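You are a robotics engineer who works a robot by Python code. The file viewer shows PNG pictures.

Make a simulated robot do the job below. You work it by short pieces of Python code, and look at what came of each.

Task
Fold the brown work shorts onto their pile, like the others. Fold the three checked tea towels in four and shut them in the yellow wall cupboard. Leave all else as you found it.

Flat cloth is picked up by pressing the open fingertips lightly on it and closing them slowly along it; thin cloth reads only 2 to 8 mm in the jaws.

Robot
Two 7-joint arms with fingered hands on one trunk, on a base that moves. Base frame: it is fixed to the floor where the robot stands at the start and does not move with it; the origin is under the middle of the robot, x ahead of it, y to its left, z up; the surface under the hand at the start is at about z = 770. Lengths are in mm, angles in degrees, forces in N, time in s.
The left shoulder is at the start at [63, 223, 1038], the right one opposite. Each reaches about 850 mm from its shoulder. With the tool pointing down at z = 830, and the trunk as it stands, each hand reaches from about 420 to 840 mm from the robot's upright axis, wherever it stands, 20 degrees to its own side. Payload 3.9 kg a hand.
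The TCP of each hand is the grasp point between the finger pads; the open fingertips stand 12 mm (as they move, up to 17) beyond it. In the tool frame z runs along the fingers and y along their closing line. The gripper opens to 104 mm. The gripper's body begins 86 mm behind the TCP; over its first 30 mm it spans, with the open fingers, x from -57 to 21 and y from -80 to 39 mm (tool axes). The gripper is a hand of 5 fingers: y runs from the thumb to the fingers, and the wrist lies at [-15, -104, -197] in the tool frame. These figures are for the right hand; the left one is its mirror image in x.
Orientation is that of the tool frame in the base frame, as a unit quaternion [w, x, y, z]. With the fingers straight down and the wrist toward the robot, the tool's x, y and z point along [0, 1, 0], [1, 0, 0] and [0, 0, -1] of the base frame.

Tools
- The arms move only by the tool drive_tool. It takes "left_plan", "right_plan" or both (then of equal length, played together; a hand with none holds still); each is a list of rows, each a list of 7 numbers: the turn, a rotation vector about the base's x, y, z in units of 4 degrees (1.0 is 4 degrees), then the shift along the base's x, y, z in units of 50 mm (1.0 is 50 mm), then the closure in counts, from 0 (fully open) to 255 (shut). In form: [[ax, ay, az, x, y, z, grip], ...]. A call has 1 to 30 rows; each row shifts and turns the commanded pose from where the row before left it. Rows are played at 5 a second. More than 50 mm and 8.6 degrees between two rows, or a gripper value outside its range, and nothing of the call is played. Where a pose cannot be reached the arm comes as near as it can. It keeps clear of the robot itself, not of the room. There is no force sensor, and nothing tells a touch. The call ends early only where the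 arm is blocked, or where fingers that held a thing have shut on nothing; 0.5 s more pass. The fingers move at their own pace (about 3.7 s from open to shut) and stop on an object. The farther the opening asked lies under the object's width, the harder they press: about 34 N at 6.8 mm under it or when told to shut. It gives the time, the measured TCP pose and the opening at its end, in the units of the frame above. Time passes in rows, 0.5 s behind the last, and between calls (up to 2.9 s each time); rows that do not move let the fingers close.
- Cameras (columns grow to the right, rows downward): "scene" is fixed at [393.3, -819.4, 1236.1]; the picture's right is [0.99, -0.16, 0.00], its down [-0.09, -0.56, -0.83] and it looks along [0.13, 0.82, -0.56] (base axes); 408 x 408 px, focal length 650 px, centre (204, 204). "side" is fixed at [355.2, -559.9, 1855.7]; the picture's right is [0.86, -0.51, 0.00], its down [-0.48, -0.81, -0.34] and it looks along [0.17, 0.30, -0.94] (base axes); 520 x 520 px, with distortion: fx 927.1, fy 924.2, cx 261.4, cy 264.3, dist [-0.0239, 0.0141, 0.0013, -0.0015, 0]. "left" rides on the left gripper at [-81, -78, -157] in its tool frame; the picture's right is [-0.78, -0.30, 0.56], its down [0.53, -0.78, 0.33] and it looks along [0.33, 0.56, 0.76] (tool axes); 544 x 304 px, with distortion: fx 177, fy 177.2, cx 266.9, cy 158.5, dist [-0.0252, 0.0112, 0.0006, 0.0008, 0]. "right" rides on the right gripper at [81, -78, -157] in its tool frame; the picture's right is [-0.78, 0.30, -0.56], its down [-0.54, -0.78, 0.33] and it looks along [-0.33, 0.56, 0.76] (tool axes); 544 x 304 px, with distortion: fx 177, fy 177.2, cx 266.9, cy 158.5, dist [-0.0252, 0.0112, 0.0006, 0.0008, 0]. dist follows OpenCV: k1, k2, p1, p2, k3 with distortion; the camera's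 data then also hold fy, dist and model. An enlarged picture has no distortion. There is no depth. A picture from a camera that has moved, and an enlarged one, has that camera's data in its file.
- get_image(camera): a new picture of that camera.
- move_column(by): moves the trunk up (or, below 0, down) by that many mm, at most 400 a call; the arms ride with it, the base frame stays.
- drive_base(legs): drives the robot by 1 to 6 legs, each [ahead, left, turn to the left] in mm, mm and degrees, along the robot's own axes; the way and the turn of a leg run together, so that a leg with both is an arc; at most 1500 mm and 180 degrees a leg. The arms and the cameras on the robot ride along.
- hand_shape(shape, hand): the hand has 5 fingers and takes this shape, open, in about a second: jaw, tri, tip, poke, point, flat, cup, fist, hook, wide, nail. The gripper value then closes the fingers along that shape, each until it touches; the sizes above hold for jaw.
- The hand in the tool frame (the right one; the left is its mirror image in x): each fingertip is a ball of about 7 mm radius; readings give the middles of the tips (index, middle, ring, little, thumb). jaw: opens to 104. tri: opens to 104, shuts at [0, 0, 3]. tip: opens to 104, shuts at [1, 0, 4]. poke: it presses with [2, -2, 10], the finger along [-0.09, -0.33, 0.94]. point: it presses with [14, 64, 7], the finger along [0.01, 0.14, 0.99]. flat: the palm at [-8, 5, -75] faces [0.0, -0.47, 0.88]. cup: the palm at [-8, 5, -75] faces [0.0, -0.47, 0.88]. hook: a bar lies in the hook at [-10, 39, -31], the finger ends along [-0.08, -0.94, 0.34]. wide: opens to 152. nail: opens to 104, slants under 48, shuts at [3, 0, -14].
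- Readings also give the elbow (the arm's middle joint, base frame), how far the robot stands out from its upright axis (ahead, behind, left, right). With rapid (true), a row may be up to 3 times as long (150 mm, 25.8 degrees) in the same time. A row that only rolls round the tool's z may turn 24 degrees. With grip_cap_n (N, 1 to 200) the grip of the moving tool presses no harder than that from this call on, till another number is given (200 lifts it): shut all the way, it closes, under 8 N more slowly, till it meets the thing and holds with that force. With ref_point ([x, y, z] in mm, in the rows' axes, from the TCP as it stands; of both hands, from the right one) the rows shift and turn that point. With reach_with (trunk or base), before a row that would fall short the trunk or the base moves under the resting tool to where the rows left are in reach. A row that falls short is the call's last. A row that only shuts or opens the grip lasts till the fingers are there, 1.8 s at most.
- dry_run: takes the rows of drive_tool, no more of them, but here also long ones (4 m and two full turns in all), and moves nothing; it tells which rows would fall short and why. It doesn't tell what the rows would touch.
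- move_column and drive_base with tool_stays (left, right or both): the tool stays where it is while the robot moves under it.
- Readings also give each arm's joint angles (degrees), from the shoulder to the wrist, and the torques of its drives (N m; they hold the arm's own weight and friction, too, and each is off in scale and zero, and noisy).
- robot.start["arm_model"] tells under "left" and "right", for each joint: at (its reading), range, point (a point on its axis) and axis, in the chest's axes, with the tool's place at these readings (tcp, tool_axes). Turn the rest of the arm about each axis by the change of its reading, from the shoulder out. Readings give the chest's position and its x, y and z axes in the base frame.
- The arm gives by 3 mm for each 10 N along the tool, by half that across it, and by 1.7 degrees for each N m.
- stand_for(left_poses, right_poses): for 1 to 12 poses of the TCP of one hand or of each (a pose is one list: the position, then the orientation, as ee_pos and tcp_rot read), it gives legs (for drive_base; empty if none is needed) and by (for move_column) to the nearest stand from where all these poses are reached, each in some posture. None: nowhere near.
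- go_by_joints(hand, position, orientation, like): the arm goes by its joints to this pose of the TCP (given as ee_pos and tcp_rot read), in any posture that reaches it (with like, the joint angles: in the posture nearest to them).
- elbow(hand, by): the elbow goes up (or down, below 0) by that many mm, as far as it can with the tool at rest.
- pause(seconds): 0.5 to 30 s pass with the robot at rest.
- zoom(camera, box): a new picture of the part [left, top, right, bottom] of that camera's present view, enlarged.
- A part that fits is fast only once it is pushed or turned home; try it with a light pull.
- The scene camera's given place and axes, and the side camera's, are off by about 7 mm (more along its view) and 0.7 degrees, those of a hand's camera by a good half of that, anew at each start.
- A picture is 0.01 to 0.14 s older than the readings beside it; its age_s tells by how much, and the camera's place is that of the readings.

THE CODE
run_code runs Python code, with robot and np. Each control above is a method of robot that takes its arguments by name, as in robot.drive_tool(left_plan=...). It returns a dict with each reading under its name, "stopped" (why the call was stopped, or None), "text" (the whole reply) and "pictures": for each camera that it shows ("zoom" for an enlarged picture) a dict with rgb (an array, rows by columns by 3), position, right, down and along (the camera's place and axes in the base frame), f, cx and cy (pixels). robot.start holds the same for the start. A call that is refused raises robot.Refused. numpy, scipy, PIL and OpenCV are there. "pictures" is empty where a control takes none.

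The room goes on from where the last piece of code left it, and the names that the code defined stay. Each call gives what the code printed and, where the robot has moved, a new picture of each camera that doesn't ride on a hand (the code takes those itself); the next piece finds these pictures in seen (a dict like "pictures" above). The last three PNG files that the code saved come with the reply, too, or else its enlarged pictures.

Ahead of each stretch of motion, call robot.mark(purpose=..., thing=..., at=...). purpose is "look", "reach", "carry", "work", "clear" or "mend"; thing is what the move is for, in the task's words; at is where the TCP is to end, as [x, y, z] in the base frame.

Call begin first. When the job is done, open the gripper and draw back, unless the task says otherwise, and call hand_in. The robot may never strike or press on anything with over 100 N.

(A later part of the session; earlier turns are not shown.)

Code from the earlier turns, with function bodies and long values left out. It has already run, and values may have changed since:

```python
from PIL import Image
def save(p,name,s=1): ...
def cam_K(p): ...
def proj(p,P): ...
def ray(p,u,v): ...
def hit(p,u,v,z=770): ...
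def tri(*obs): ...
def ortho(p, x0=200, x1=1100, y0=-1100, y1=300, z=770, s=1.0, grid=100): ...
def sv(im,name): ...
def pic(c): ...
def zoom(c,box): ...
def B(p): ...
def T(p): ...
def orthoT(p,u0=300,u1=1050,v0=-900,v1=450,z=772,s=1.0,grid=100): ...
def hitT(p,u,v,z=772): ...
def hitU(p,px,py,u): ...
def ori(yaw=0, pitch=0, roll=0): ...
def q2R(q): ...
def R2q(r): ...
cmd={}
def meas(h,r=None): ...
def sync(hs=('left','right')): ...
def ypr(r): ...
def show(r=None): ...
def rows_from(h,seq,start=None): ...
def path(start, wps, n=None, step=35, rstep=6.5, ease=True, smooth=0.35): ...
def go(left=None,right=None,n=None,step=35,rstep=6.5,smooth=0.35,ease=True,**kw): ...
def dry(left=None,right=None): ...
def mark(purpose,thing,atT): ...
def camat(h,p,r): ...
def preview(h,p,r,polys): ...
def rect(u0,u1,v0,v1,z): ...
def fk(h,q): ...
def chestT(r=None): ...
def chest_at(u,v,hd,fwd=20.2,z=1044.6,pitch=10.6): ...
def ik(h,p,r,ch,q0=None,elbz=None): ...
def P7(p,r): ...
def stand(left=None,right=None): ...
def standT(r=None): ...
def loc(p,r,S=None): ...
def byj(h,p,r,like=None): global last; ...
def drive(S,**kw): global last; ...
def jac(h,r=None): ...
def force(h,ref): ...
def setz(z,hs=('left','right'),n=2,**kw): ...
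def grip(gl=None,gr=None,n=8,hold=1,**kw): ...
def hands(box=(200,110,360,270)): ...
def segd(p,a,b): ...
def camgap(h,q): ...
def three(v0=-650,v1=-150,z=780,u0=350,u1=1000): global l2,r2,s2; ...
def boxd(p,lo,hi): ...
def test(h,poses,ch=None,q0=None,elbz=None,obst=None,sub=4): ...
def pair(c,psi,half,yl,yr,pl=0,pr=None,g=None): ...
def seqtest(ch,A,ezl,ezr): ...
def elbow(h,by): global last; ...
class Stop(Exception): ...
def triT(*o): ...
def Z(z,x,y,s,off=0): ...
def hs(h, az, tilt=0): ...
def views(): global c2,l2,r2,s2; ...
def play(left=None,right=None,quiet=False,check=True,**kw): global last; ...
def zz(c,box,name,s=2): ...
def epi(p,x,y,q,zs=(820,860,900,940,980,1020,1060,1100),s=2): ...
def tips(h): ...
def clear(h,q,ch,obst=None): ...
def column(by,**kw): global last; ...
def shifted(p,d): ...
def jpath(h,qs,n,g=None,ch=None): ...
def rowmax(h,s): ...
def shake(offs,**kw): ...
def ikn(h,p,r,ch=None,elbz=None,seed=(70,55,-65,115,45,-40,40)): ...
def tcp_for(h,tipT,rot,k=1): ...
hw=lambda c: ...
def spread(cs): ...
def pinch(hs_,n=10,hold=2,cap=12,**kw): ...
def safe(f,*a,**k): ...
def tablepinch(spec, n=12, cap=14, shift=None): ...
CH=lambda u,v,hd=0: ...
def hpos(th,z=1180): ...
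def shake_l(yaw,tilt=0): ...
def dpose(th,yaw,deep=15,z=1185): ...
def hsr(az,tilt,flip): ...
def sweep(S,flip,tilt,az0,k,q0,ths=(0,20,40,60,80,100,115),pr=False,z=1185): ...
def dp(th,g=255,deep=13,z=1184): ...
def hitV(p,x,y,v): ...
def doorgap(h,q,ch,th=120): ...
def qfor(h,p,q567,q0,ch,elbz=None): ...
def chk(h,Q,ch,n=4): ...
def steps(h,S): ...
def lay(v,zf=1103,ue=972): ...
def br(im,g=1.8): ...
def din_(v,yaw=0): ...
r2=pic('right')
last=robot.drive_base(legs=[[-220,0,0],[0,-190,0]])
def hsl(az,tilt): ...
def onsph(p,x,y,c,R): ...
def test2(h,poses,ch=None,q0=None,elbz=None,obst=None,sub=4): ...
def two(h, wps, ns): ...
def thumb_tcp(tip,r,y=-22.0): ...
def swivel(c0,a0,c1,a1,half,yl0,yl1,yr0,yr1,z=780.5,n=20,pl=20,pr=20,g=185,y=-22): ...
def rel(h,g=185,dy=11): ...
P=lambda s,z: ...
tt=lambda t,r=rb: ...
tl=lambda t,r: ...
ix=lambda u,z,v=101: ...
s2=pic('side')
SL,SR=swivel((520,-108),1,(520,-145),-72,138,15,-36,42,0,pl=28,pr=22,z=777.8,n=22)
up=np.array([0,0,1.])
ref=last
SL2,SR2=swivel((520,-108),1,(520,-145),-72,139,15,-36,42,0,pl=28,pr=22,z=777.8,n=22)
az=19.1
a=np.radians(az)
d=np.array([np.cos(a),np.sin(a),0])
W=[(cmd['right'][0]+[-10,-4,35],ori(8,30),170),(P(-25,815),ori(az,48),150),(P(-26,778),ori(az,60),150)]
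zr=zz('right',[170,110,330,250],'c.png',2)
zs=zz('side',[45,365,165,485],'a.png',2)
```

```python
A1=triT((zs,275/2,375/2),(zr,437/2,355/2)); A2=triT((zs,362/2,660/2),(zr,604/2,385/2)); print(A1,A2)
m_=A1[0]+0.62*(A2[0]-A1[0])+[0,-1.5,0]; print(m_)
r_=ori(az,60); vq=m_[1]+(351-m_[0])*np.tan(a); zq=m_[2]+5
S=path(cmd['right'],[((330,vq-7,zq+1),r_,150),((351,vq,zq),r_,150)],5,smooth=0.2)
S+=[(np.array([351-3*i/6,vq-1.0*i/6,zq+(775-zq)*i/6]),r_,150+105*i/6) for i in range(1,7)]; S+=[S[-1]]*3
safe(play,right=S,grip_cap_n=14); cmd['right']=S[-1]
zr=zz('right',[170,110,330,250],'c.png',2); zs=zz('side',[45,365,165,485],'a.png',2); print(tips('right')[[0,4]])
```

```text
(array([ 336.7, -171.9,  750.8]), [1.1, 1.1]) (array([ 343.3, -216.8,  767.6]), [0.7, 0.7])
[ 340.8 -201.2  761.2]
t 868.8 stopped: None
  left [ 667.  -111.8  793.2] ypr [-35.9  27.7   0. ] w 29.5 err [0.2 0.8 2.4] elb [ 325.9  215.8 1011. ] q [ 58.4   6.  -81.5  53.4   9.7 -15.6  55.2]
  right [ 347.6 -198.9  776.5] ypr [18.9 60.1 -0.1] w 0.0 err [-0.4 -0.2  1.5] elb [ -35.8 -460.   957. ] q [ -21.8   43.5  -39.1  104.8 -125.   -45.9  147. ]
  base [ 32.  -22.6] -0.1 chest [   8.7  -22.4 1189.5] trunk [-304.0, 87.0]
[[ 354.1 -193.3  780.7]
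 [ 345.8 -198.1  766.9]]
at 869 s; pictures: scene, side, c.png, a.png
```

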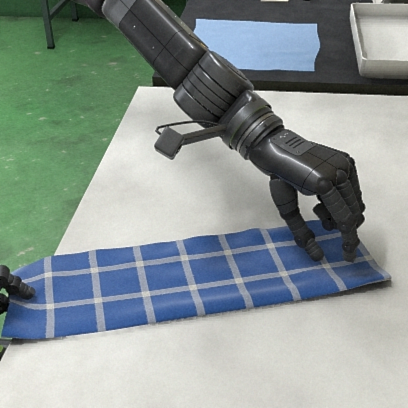

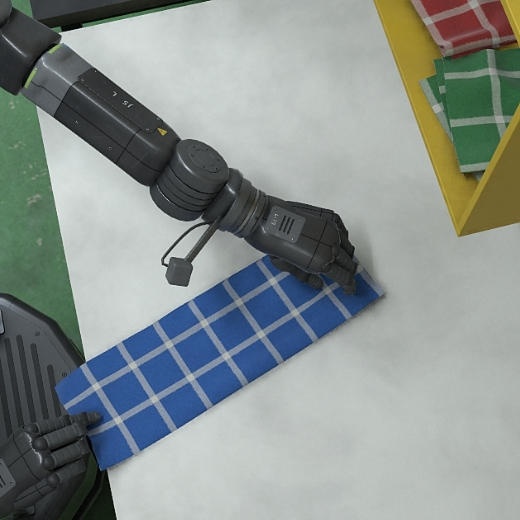

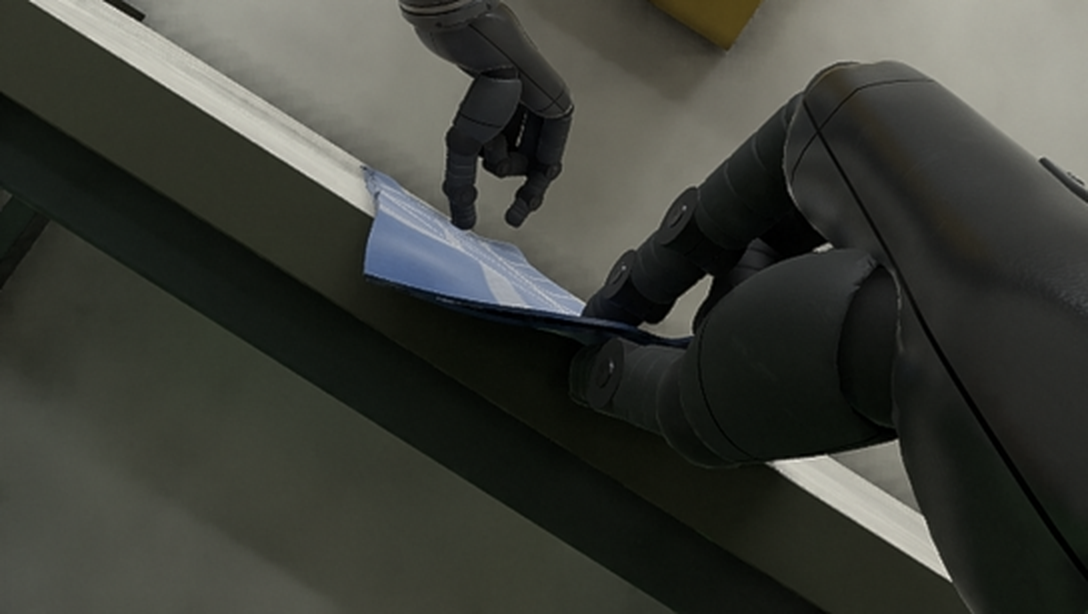

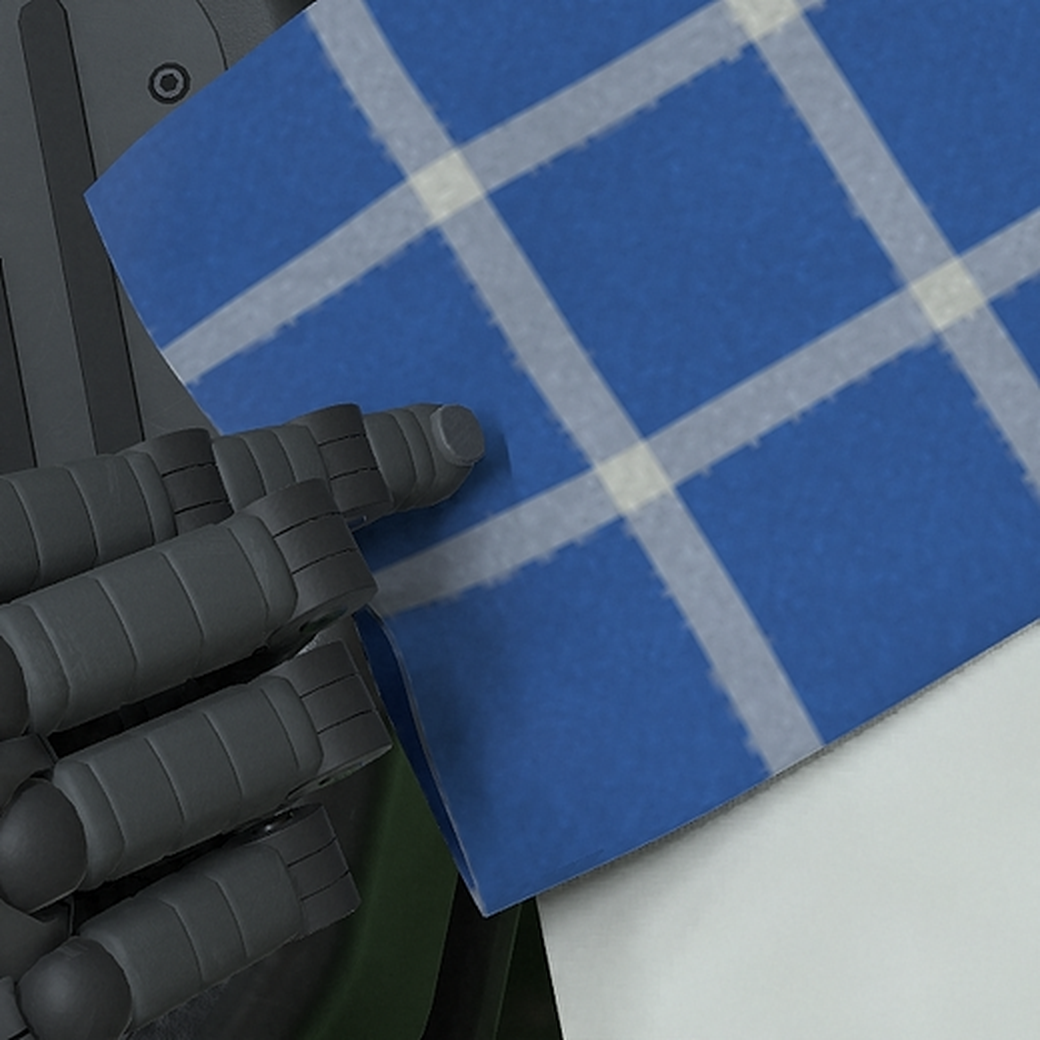

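```python
mark('work','blue tea towel: second fold',P(372,797))
R=[(P(22,815),ori(az,46),255),(P(64,860),ori(az,28),255),(P(150,884),ori(az,12),255),(P(250,876),ori(az,2),255),(P(325,846),ori(az,-5),255)]
pl_=cmd['left'][0]
L=[(pl_,cmd['left'][1],185),(pl_+[0,0,14],cmd['left'][1],185),(pl_+[-30,85,50],ori(-22,32),185),((570,90,860),ori(-8,35),185),((530,150,865),ori(0,38),185)]
test2('right',R+[(P(368,798),ori(az,-14),255)]); test2('left',L)
ns=[4,4,5,5,5]
SR=two('right',R,ns); SL=two('left',L,ns); print(steps('right',SR),steps('left',SL))
camL=[x[0]+x[1].apply([-81,-78,-157]) for x in SL]; cor=[x[0]+63*np.array([-np.sin(a),np.cos(a),0]) for x in SR]
print([round(np.linalg.norm(c_-k_)) for c_,k_ in zip(camL,cor)])
```

```text
r [ 356. -197.  815.] e 0.0 q [-29.  44. -25. 124. -88. -23. 112.] elb [ -62. -466.  974.] cam 107 cup/table [455  55] door 532
   r [ 395. -184.  860.] e 0.0 q [  4.  59. -46. 137. -17. -47.  66.] elb [  68. -516. 1008.] cam 107 cup/table [371  80] door 476
   r [ 477. -155.  884.] e 0.0 q [ 35.  46. -51. 125.  22. -67.  45.] elb [ 189. -469.  998.] cam 107 cup/table [259 112] door 385
   r [ 571. -123.  876.] e 0.0 q [ 50.  30. -54.  98.  35. -71.  33.] elb [ 274. -395. 1006.] cam 107 cup/table [162 112] door 301
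   r [642. -98. 846.] e 0.0 q [ 59.  16. -56.  68.  41. -67.  22.] elb [ 322. -320. 1027.] cam 107 cup/table [122 120] door 238
   r [683. -84. 798.] e 0.0 q [ 70.  -5. -54.  19.  48. -57.   1.] elb [ 354. -202. 1079.] cam 107 cup/table [75 72] door 208
   l [ 667. -113.  791.] e 0.0 q [ 58.   5. -81.  52.   9. -15.  55.] elb [ 323.  213. 1009.] cam 107 cup/table [191  45] door 99
   l [ 667. -113.  805.] e 0.0 q [ 59.   7. -82.  55.  11. -17.  55.] elb [ 327.  220. 1016.] cam 107 cup/table [182  49] door 92
   l [637. -28. 841.] e 0.0 q [ 48.  20. -68.  83.  -8. -38.  64.] elb [280. 298. 976.] cam 107 cup/table [180  67] door 89
   l [570.  90. 860.] e 0.0 q [ 34.  36. -61. 108. -20. -54.  73.] elb [204. 383. 963.] cam 107 cup/table [193  95] door 123
   l [530. 150. 865.] e 0.0 q [ 25.  44. -57. 117. -29. -60.  80.] elb [158. 417. 966.] cam 107 cup/table [241 107] door 146
(np.float64(5.3), np.float64(25.4)) (np.float64(3.9), np.float64(33.8))
[212, 208, 203, 197, 190, 181, 168, 153, 135, 110, 88, 73, 75, 97, 129, 160, 187, 210, 229, 245, 260, 274, 288]
at 869 s; pictures: none, as the robot has not moved
```

```python
safe(play,left=SL,right=SR)
views(); sv(orthoT(r2,400,800,-330,90,776,2,50),'c.png'); sv(orthoT(s2,400,800,-330,90,776,2,50),'a.png')
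```

```text
t 875.0 stopped: None
  left [530.5 151.1 864.3] ypr [-0.2 37.8 -0.2] w 28.8 err [ 0.5  1.1 -0.7] elb [158.9 419.5 969. ] q [ 25.6  44.5 -57.8 117.4 -28.9 -60.3  80.7]
  right [641.9 -98.2 846.4] ypr [19.4 -4.8  0.1] w 0.0 err [-0.2 -0.1  0.4] elb [ 318.7 -318.1 1017.9] q [ 57.1  15.8 -52.7  69.2  38.3 -68.7  20.6]
  base [ 32.  -22.6] -0.1 chest [  10.8  -20.3 1189.5] trunk [-304.0, 87.0]
at 875 s; pictures: scene, side, b.png, c.png, a.png
```

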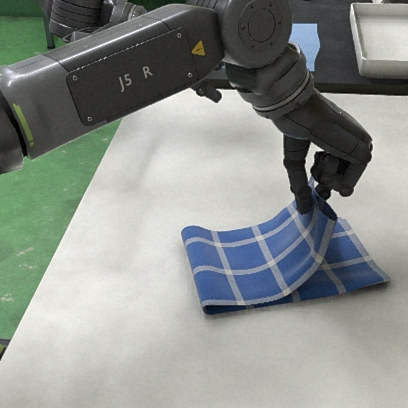

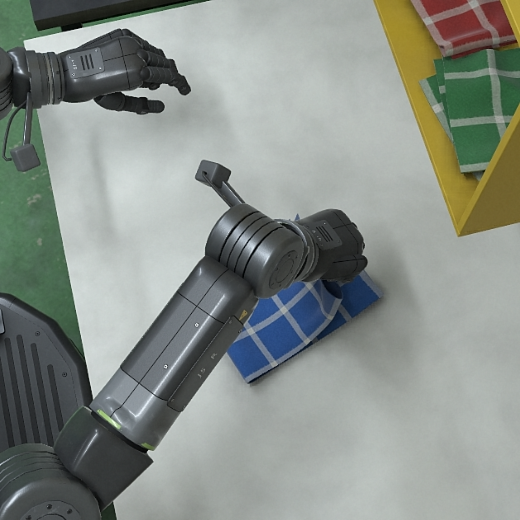

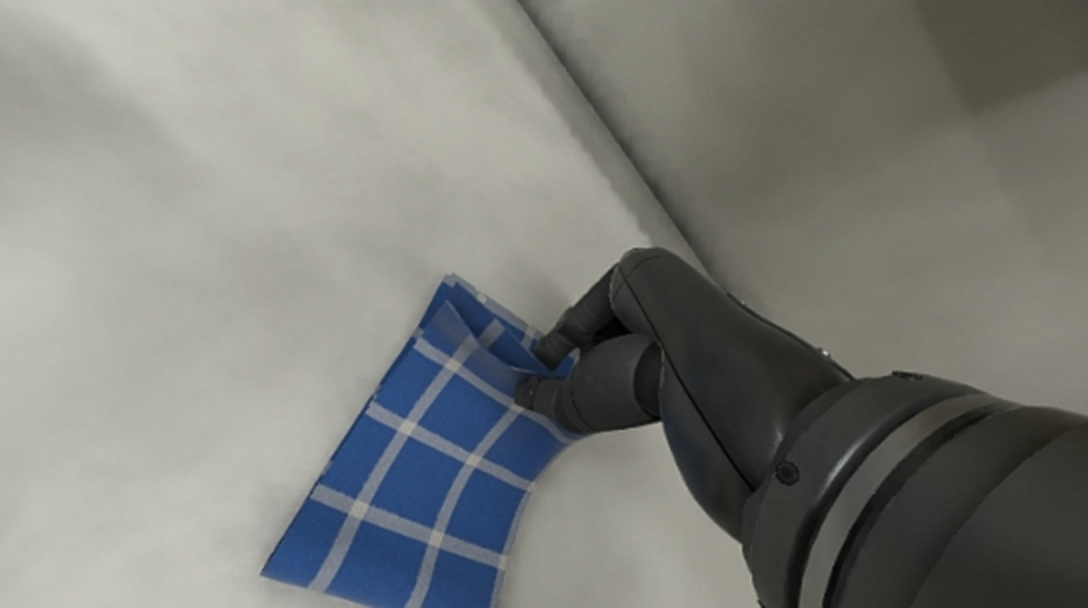

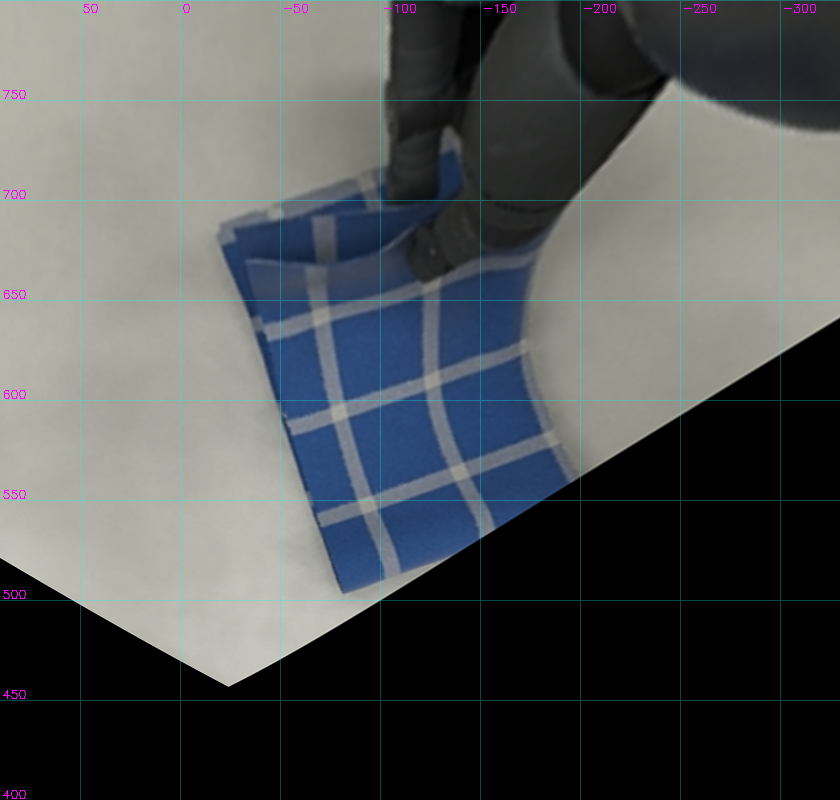

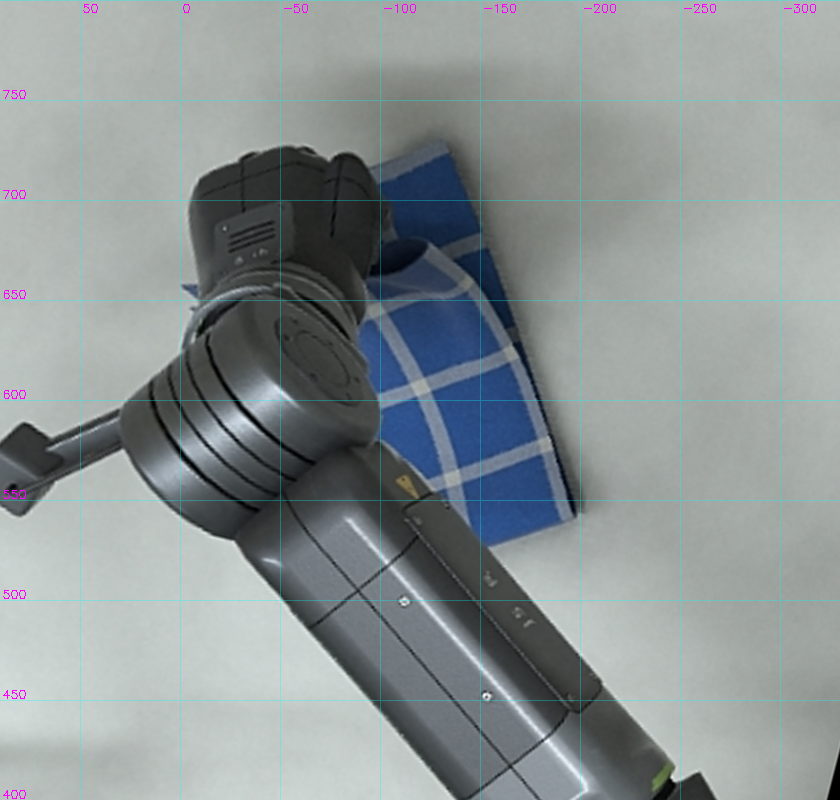

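```python
R=[((670,-90,824),ori(az,-9),255),((686,-85,798),ori(az,-13),255)]
test2('right',R)
safe(play,right=two('right',R,[3,3]))
views(); sv(orthoT(r2,400,800,-330,90,780,2,50),'c.png')
```

```text
r [670. -90. 824.] e 0.0 q [ 62.   8. -53.  49.  41. -65.  13.] elb [ 339. -270. 1038.] cam 107 cup/table [91 98] door 217
   r [686. -85. 798.] e 0.0 q [ 68.  -3. -52.  23.  45. -58.   2.] elb [ 353. -210. 1070.] cam 107 cup/table [76 72] door 209
t 880.8 stopped: None
  left [530.5 151.4 864.1] ypr [-0.2 37.8 -0.2] w 28.8 err [ 0.5  1.4 -0.9] elb [158.9 419.5 969. ] q [ 25.6  44.5 -57.8 117.4 -29.  -60.4  80.7]
  right [685.8 -85.5 798.1] ypr [ 19.1 -13.2   0. ] w 0.0 err [-0.2 -0.5  0.1] elb [ 352.6 -215.7 1068. ] q [ 67.7  -2.4 -51.7  24.6  44.3 -58.7   2.8]
  base [ 32.  -22.6] -0.1 chest [  11.2  -19.9 1189.5] trunk [-304.0, 87.0]
at 881 s; pictures: scene, side, a.png, b.png, c.png
```

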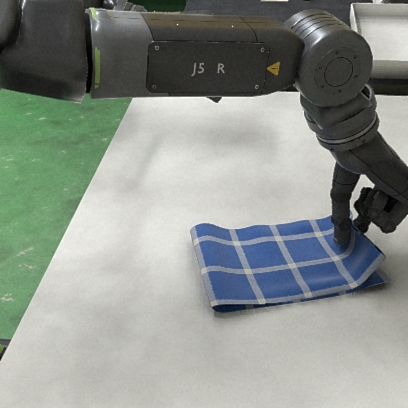

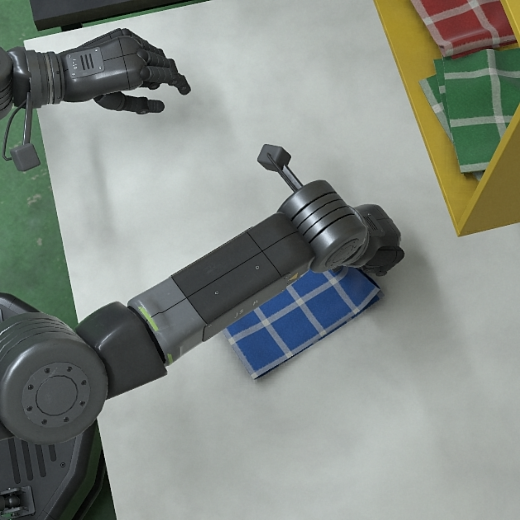

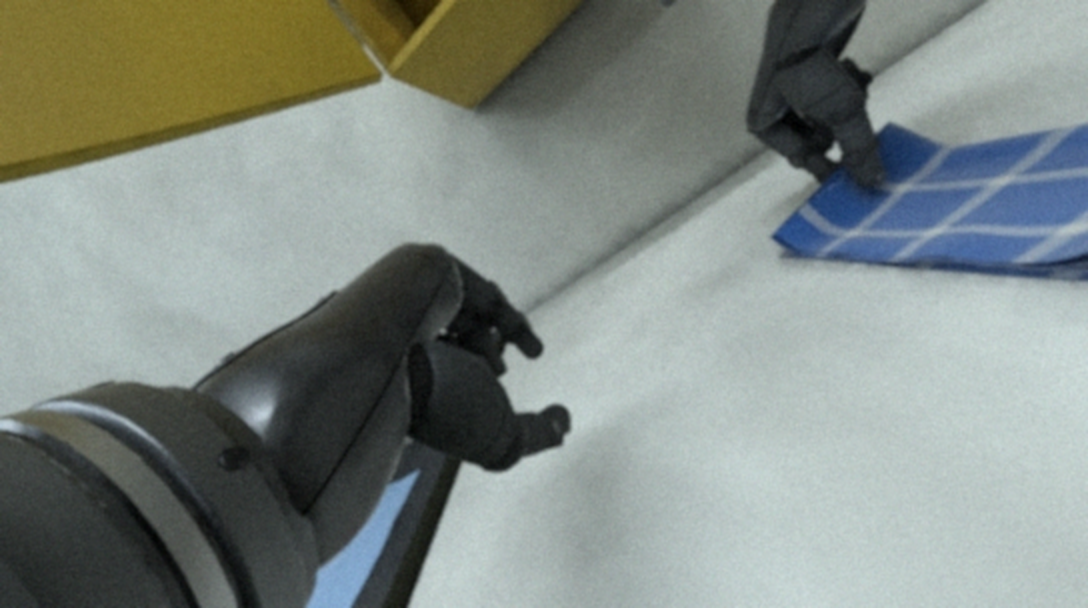

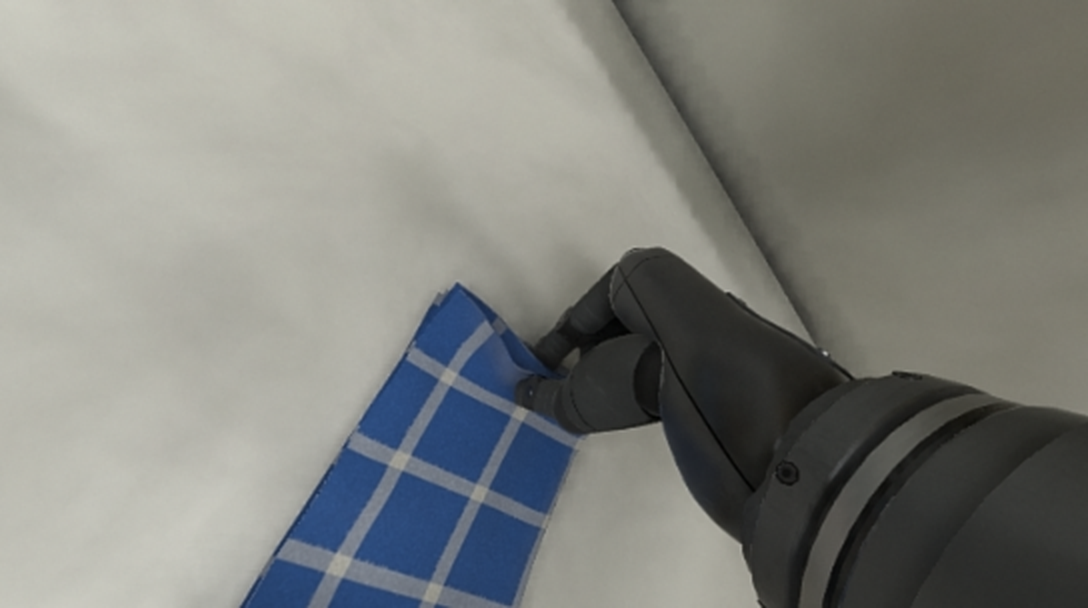

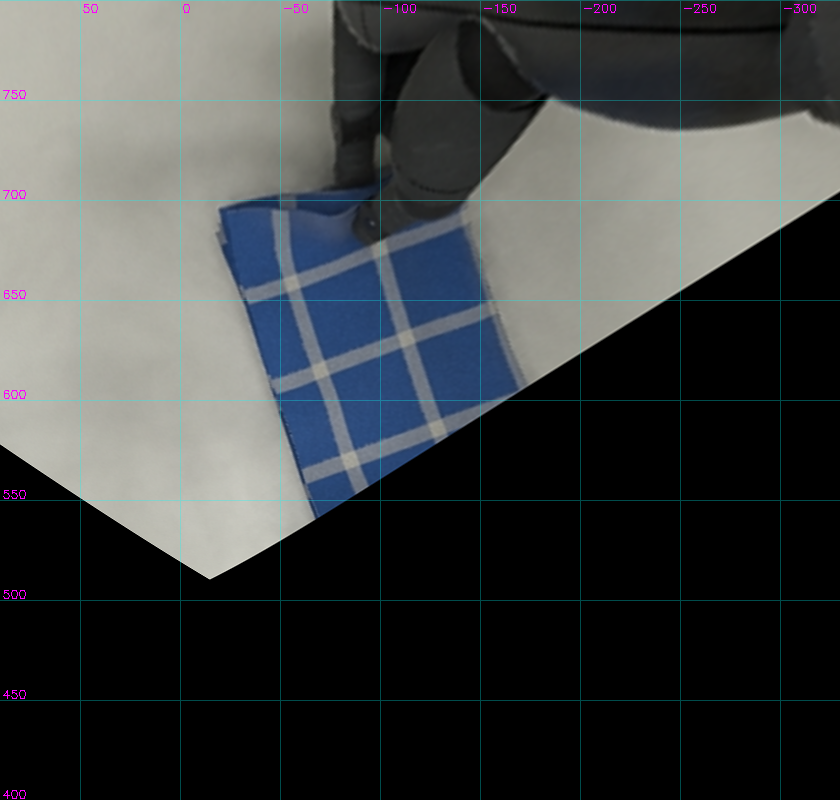

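```python
mark('clear','blue tea towel',(600,-112,845))
p,r,_=cmd['right']
S=[(p+d*10*min(1,i/4)+[0,0,1.5*i],ori(az,-13+2*i),255-70*min(1,i/4)) for i in range(1,6)]
r1=ori(az,20); t0=np.array([579,-121,779.5])
S+=path(S[-1],[(S[-1][0]+[0,0,35],ori(az,2),185),(thumb_tcp(t0+[8,3,50],r1),r1,185)],8)
safe(play,right=S)
views(); sv(orthoT(r2,400,800,-330,90,780,2,50),'c.png'); zz('side',[210,215,400,405],'a.png',2)
```

```text
t 885.0 stopped: None
  left [529.8 150.8 864.4] ypr [-0.2 37.8 -0.2] w 28.8 err [-0.2  0.8 -0.6] elb [158.9 419.5 969. ] q [ 25.6  44.5 -57.8 117.4 -28.9 -60.4  80.6]
  right [ 605.6 -111.5  840.4] ypr [19.  20.1 -0.1] w 29.5 err [0.  0.  0.6] elb [ 239.4 -393.   967. ] q [ 40.   29.8 -53.1  95.3  14.6 -48.4  39.7]
  base [ 32.  -22.6] -0.1 chest [  10.2  -20.7 1189.4] trunk [-304.0, 87.0]
at 885 s; pictures: scene, side, b.png, c.png, a.png
```

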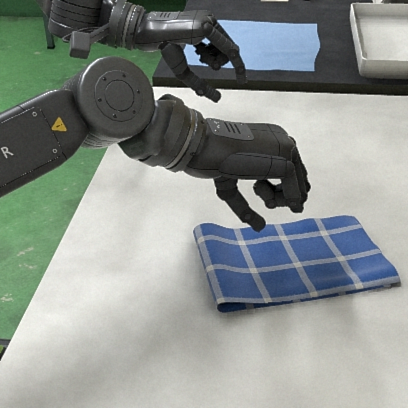

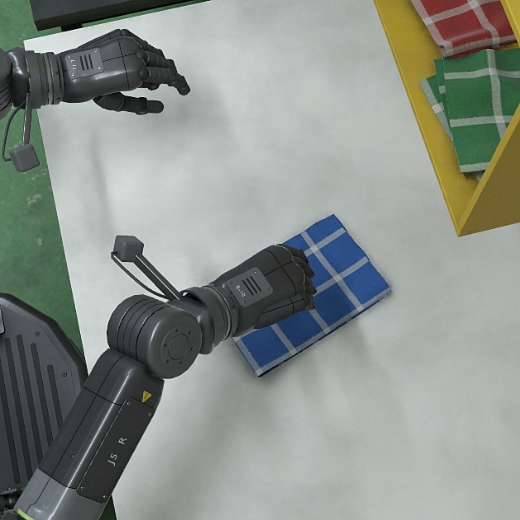

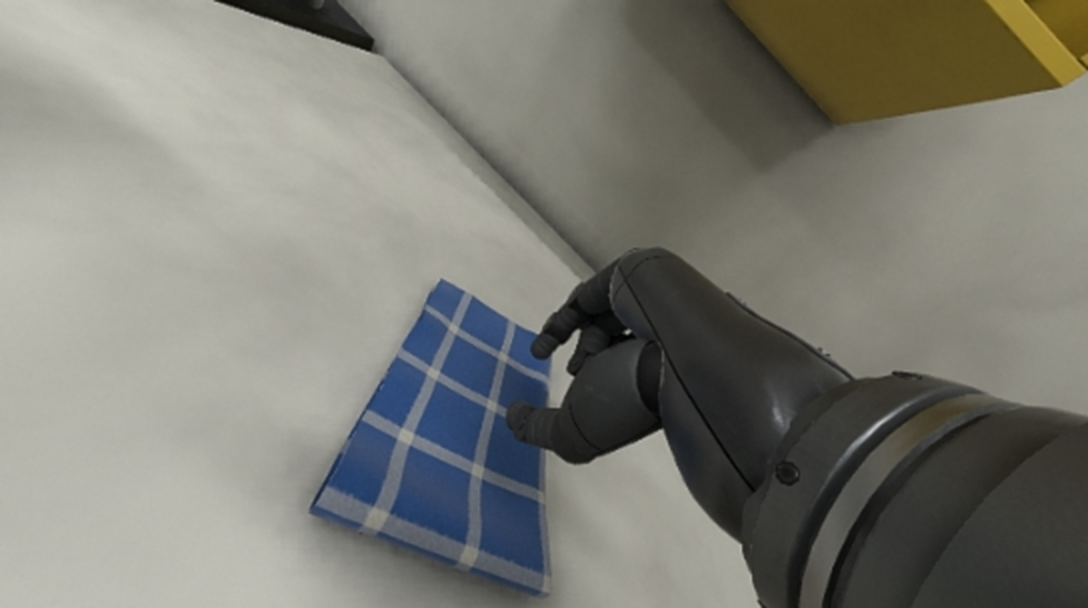

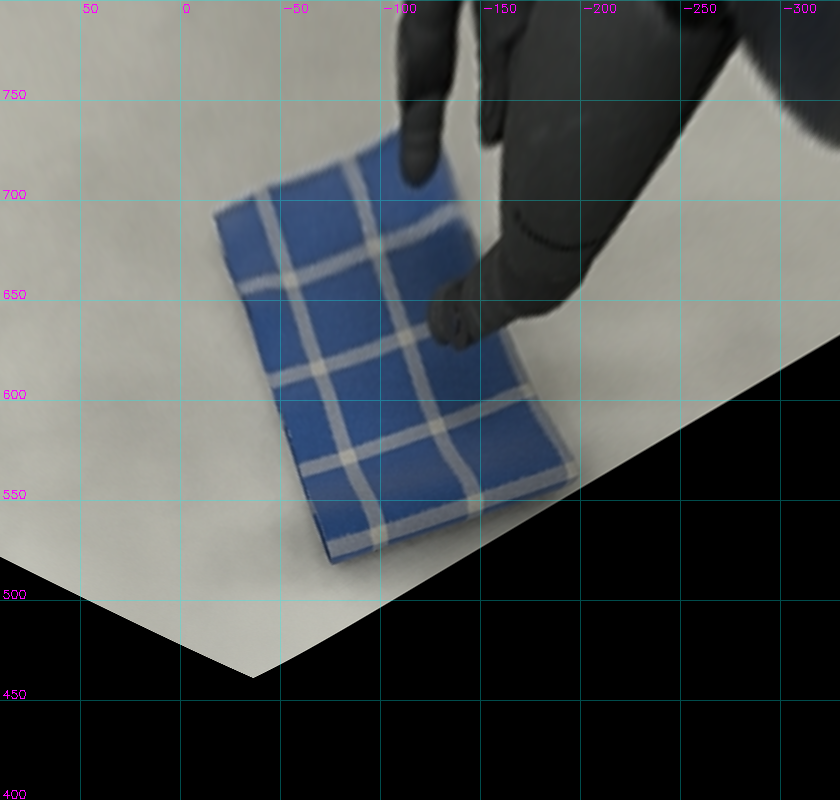

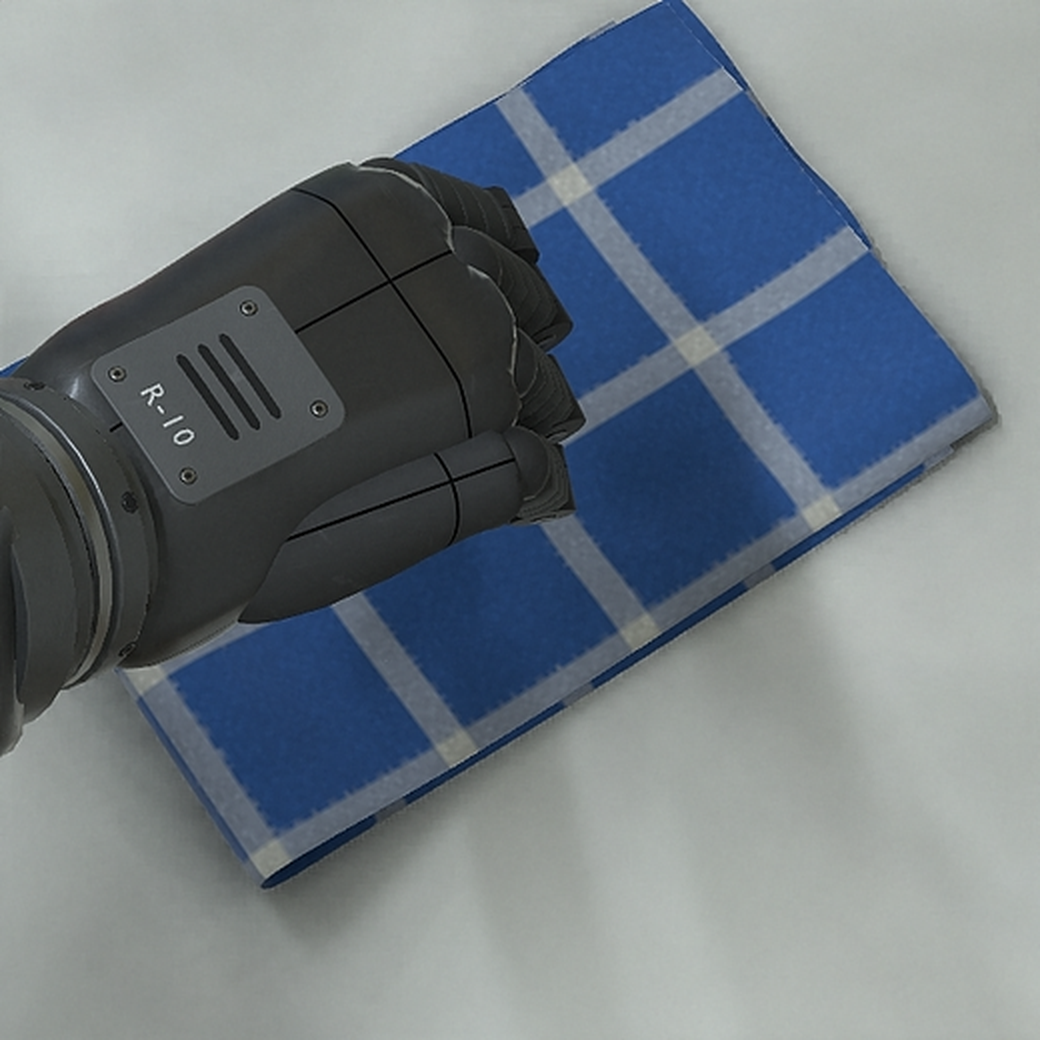

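```python
t0=np.array([582,-120,779.3]); t1=np.array([383,-163,779.3]); r1=ori(az,20); r2_=ori(12,24)
mark('carry','blue tea towel: slide to the table edge',thumb_tcp(t1,r2_))
go(right=[(thumb_tcp(t0+[0,0,12],r1),r1,185)],n=3,quiet=True); ref=last
play(right=[(thumb_tcp(t0+[0,0,5],r1),r1,185),(thumb_tcp(t0,r1),r1,185)],quiet=True)
f_=force('right',ref); print(f_,tips('right')[4])
if f_[2]>1.5:
    safe(go,right=[(thumb_tcp(t1,r2_),r2_,185)],n=12)
    views(); sv(orthoT(s2,280,680,-330,90,780,2,50),'c.png'); sv(orthoT(r2,280,680,-330,90,780,2,50),'a.png')
```

```text
[1.9 0.8 1. ] [ 582.4 -120.5  781.4]
at 887 s; pictures: scene, side
```

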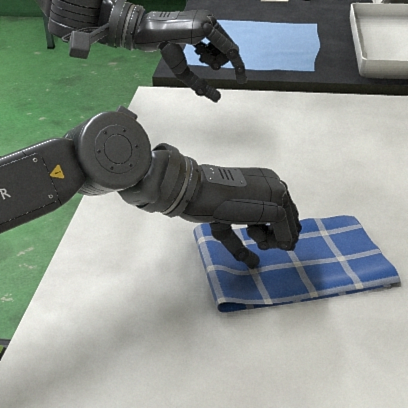

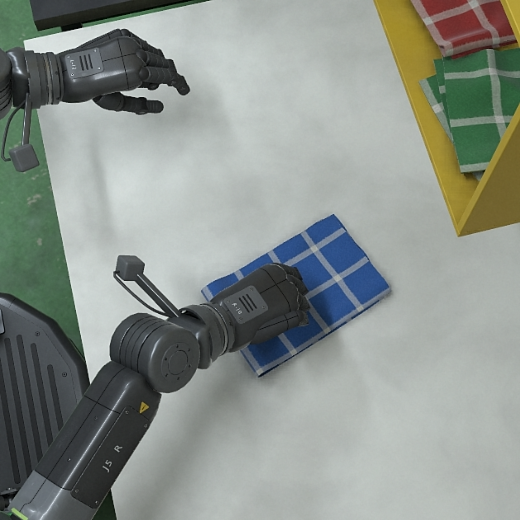

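```python
t0[2]=t1[2]=778.3
S=[(thumb_tcp(t0,r1),r1,185)]; S+=path(S[0],[(thumb_tcp(t1,r2_),r2_,185)],12)
safe(play,right=S)
views(); sv(orthoT(s2,280,680,-330,90,780,2,50),'c.png'); sv(orthoT(r2,280,680,-330,90,780,2,50),'a.png')
```

```text
t 890.0 stopped: None
  left [528.5 150.7 865.1] ypr [-0.1 37.8 -0.2] w 28.8 err [-1.5  0.7  0.1] elb [158.9 419.5 969. ] q [ 25.5  44.5 -57.8 117.3 -29.1 -60.3  80.7]
  right [ 401.1 -159.2  793.6] ypr [12.1 24.4 -0.2] w 30.0 err [-0.4 -0.1  3.6] elb [  50.5 -452.7  937. ] q [ -1.1  42.  -44.5 126.7 -23.4 -51.3  60.2]
  base [ 32.  -22.6] -0.1 chest [   8.4  -20.9 1190.3] trunk [-304.0, 87.0]
at 890 s; pictures: scene, side, b.png, c.png, a.png
```

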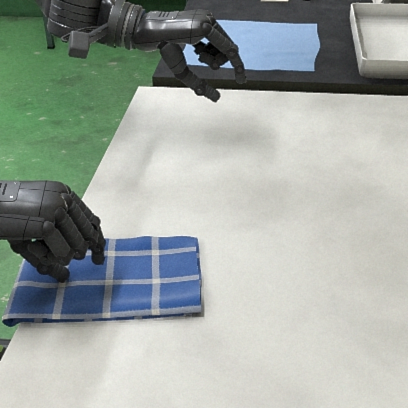

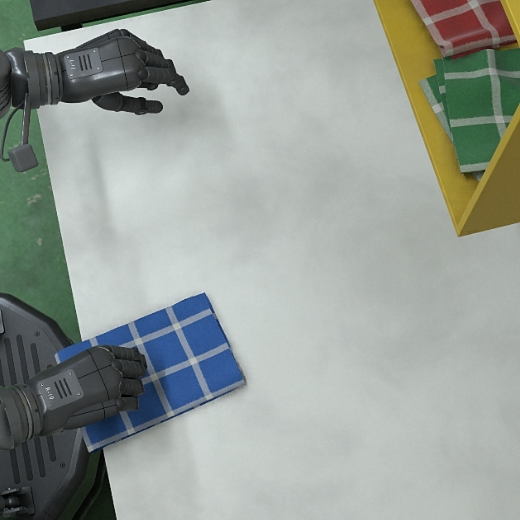

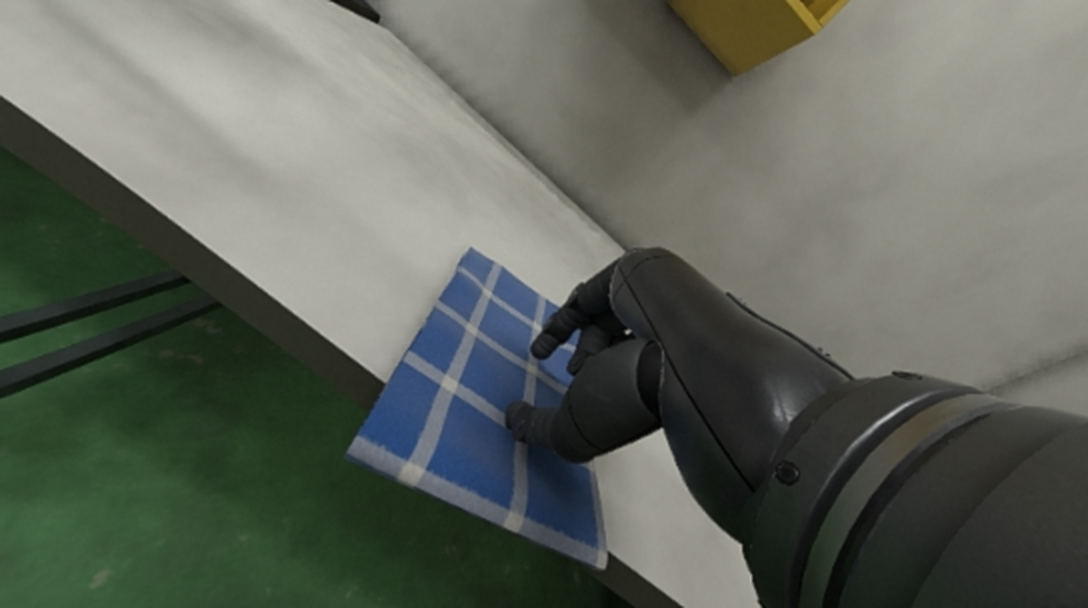

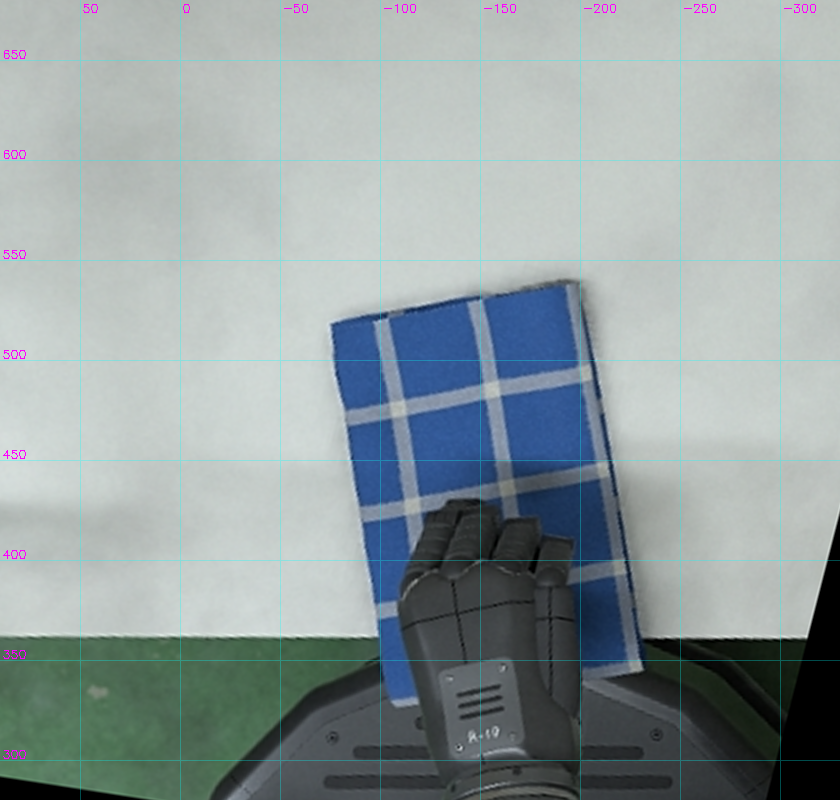

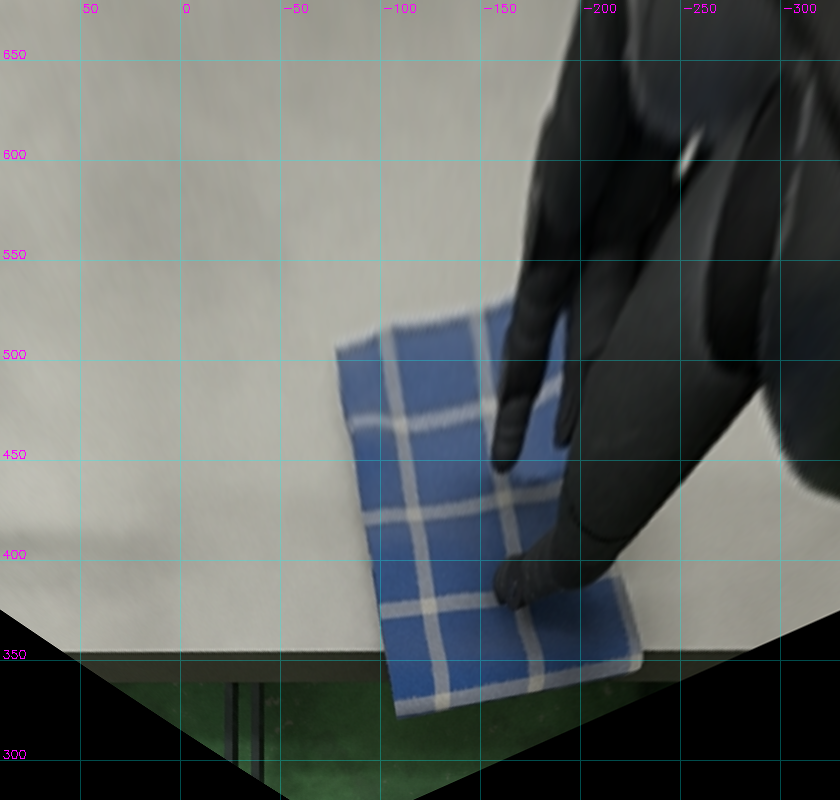

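```python
az=10.; a=np.radians(az); d=np.array([np.cos(a),np.sin(a),0]); E0=np.array([336,-171.5,0.])
mark('reach','blue tea towel: folded edge',P(14,777))
r_=ori(12,58)
W=[(cmd['right'][0]+[-8,-3,35],ori(12,30),170),(P(-25,815),ori(12,48),145),(P(-26,778),r_,140),(P(-6,773),r_,140),(P(15.5,772),r_,145)]
test2('right',W)
S=path(cmd['right'],W,14,smooth=0.25)
safe(play,right=S,quiet=True)
zr=zz('right',[170,110,330,250],'a.png',2)
p=S[-1][0]
S=[(p+np.array([-2*i/6,-0.4*i/6,5*i/6]),r_,145+110*i/6) for i in range(1,7)]; S+=[S[-1]]*3
safe(play,right=S,grip_cap_n=14); cmd['right']=S[-1]
zr=zz('right',[170,110,330,250],'c.png',2); print(tips('right')[[0,4]])
```

```text
r [ 393. -162.  825.] e 0.0 q [ -6.  44. -42. 131. -30. -49.  64.] elb [  31. -459.  945.] cam 107 cup/table [390  54] door 468
   r [ 311. -176.  815.] e 0.0 q [-28.  46. -42. 125. -92. -44. 109.] elb [ -59. -468.  977.] cam 107 cup/table [420  64] door 489
   r [ 310. -176.  778.] e 0.0 q [ -22.   42.  -49.  109. -113.  -55.  130.] elb [ -44. -452.  955.] cam 107 cup/table [508  67] door 540
   r [ 330. -173.  773.] e 0.0 q [ -20.   41.  -48.  107. -112.  -53.  130.] elb [ -34. -445.  946.] cam 107 cup/table [516  61] door 548
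   r [ 351. -169.  772.] e 0.0 q [ -17.   39.  -48.  106. -111.  -50.  130.] elb [ -24. -439.  937.] cam 107 cup/table [499  50] door 537
t 897.2 stopped: None
  left [528.3 150.6 865.4] ypr [-0.1 38.  -0.2] w 28.8 err [-1.7  0.6  0.4] elb [158.9 419.5 969. ] q [ 25.5  44.5 -57.8 117.3 -29.  -60.4  80.7]
  right [ 348.9 -169.5  777.6] ypr [11.7 58.1 -0.1] w 13.2 err [-0.4 -0.3  0.6] elb [ -44.7 -429.2  935. ] q [ -21.6   36.7  -41.7  107.6 -114.5  -46.3  130.2]
  base [ 32.  -22.6] -0.1 chest [   8.   -20.9 1189.7] trunk [-304.0, 87.0]
[[ 354.3 -166.2  784.6]
 [ 345.2 -168.9  770. ]]
at 897 s; pictures: scene, side, a.png, c.png
```

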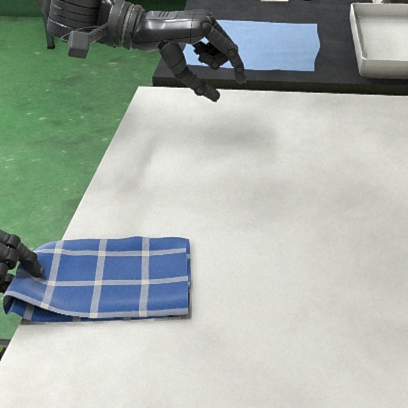

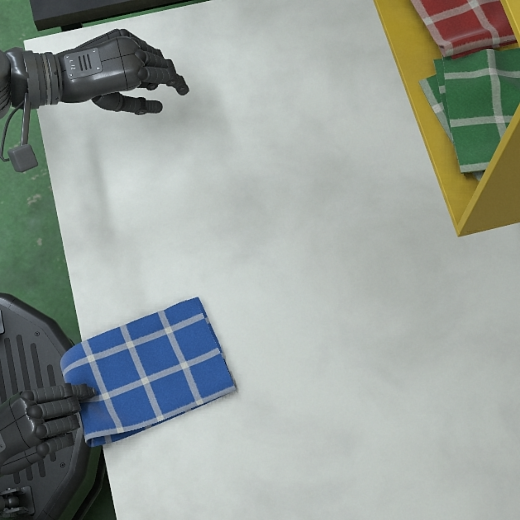

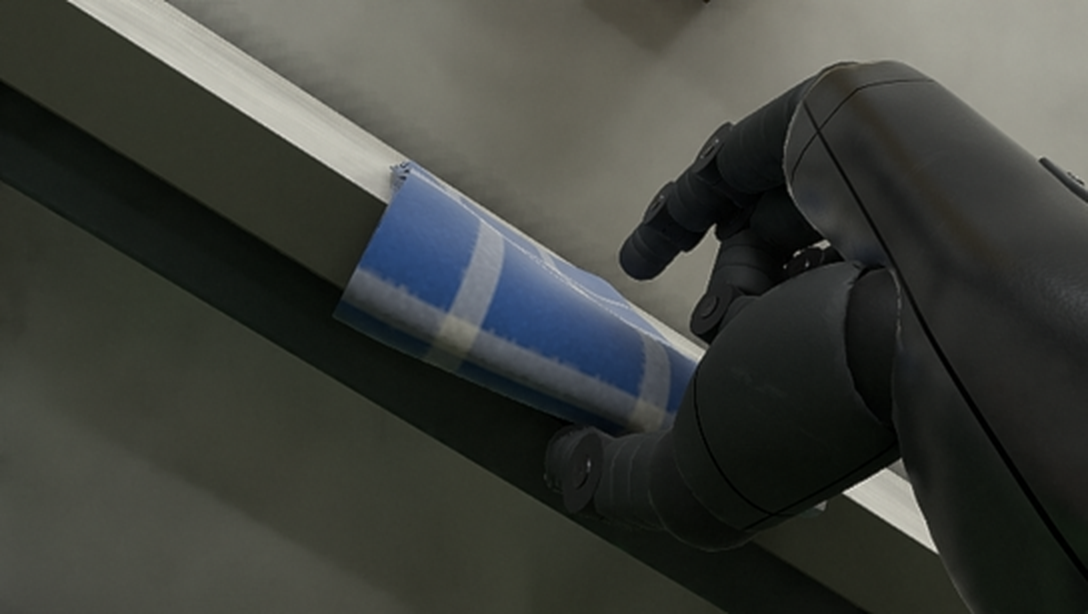

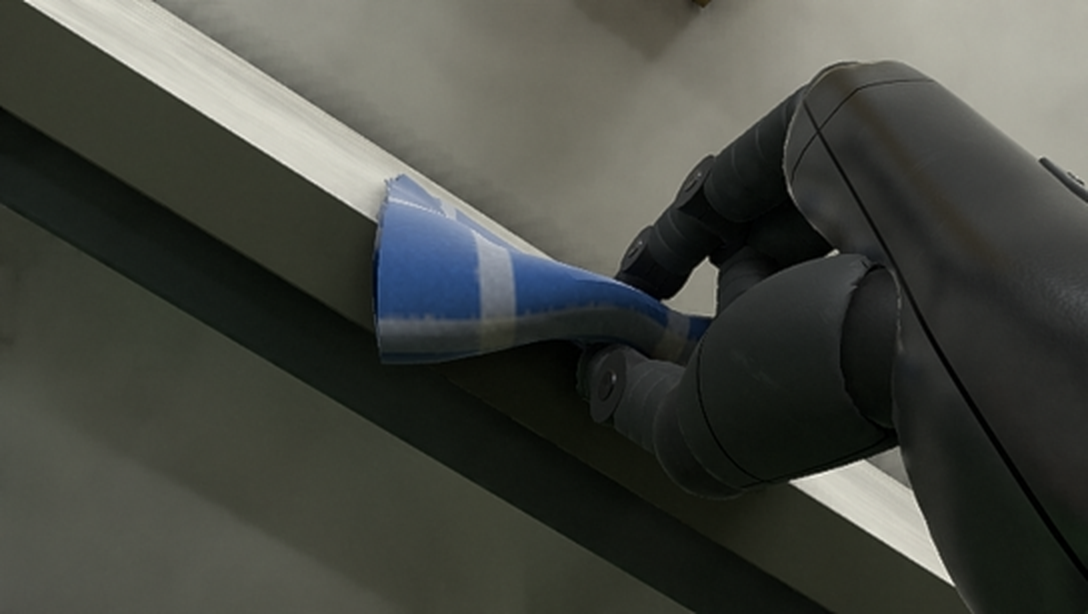

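```python
zc=zz('scene',[0,220,110,330],'a.png',2); sv(br(np.array(Image.open('a.png')),1.3),'a.png')
zs=zz('side',[40,330,160,450],'b.png',2)
zr=zz('right',[215,145,295,205],'c.png',2); sv(br(np.array(Image.open('c.png')),1.8),'c.png')
```

```text
at 897 s; pictures: a.png, b.png, c.png
```

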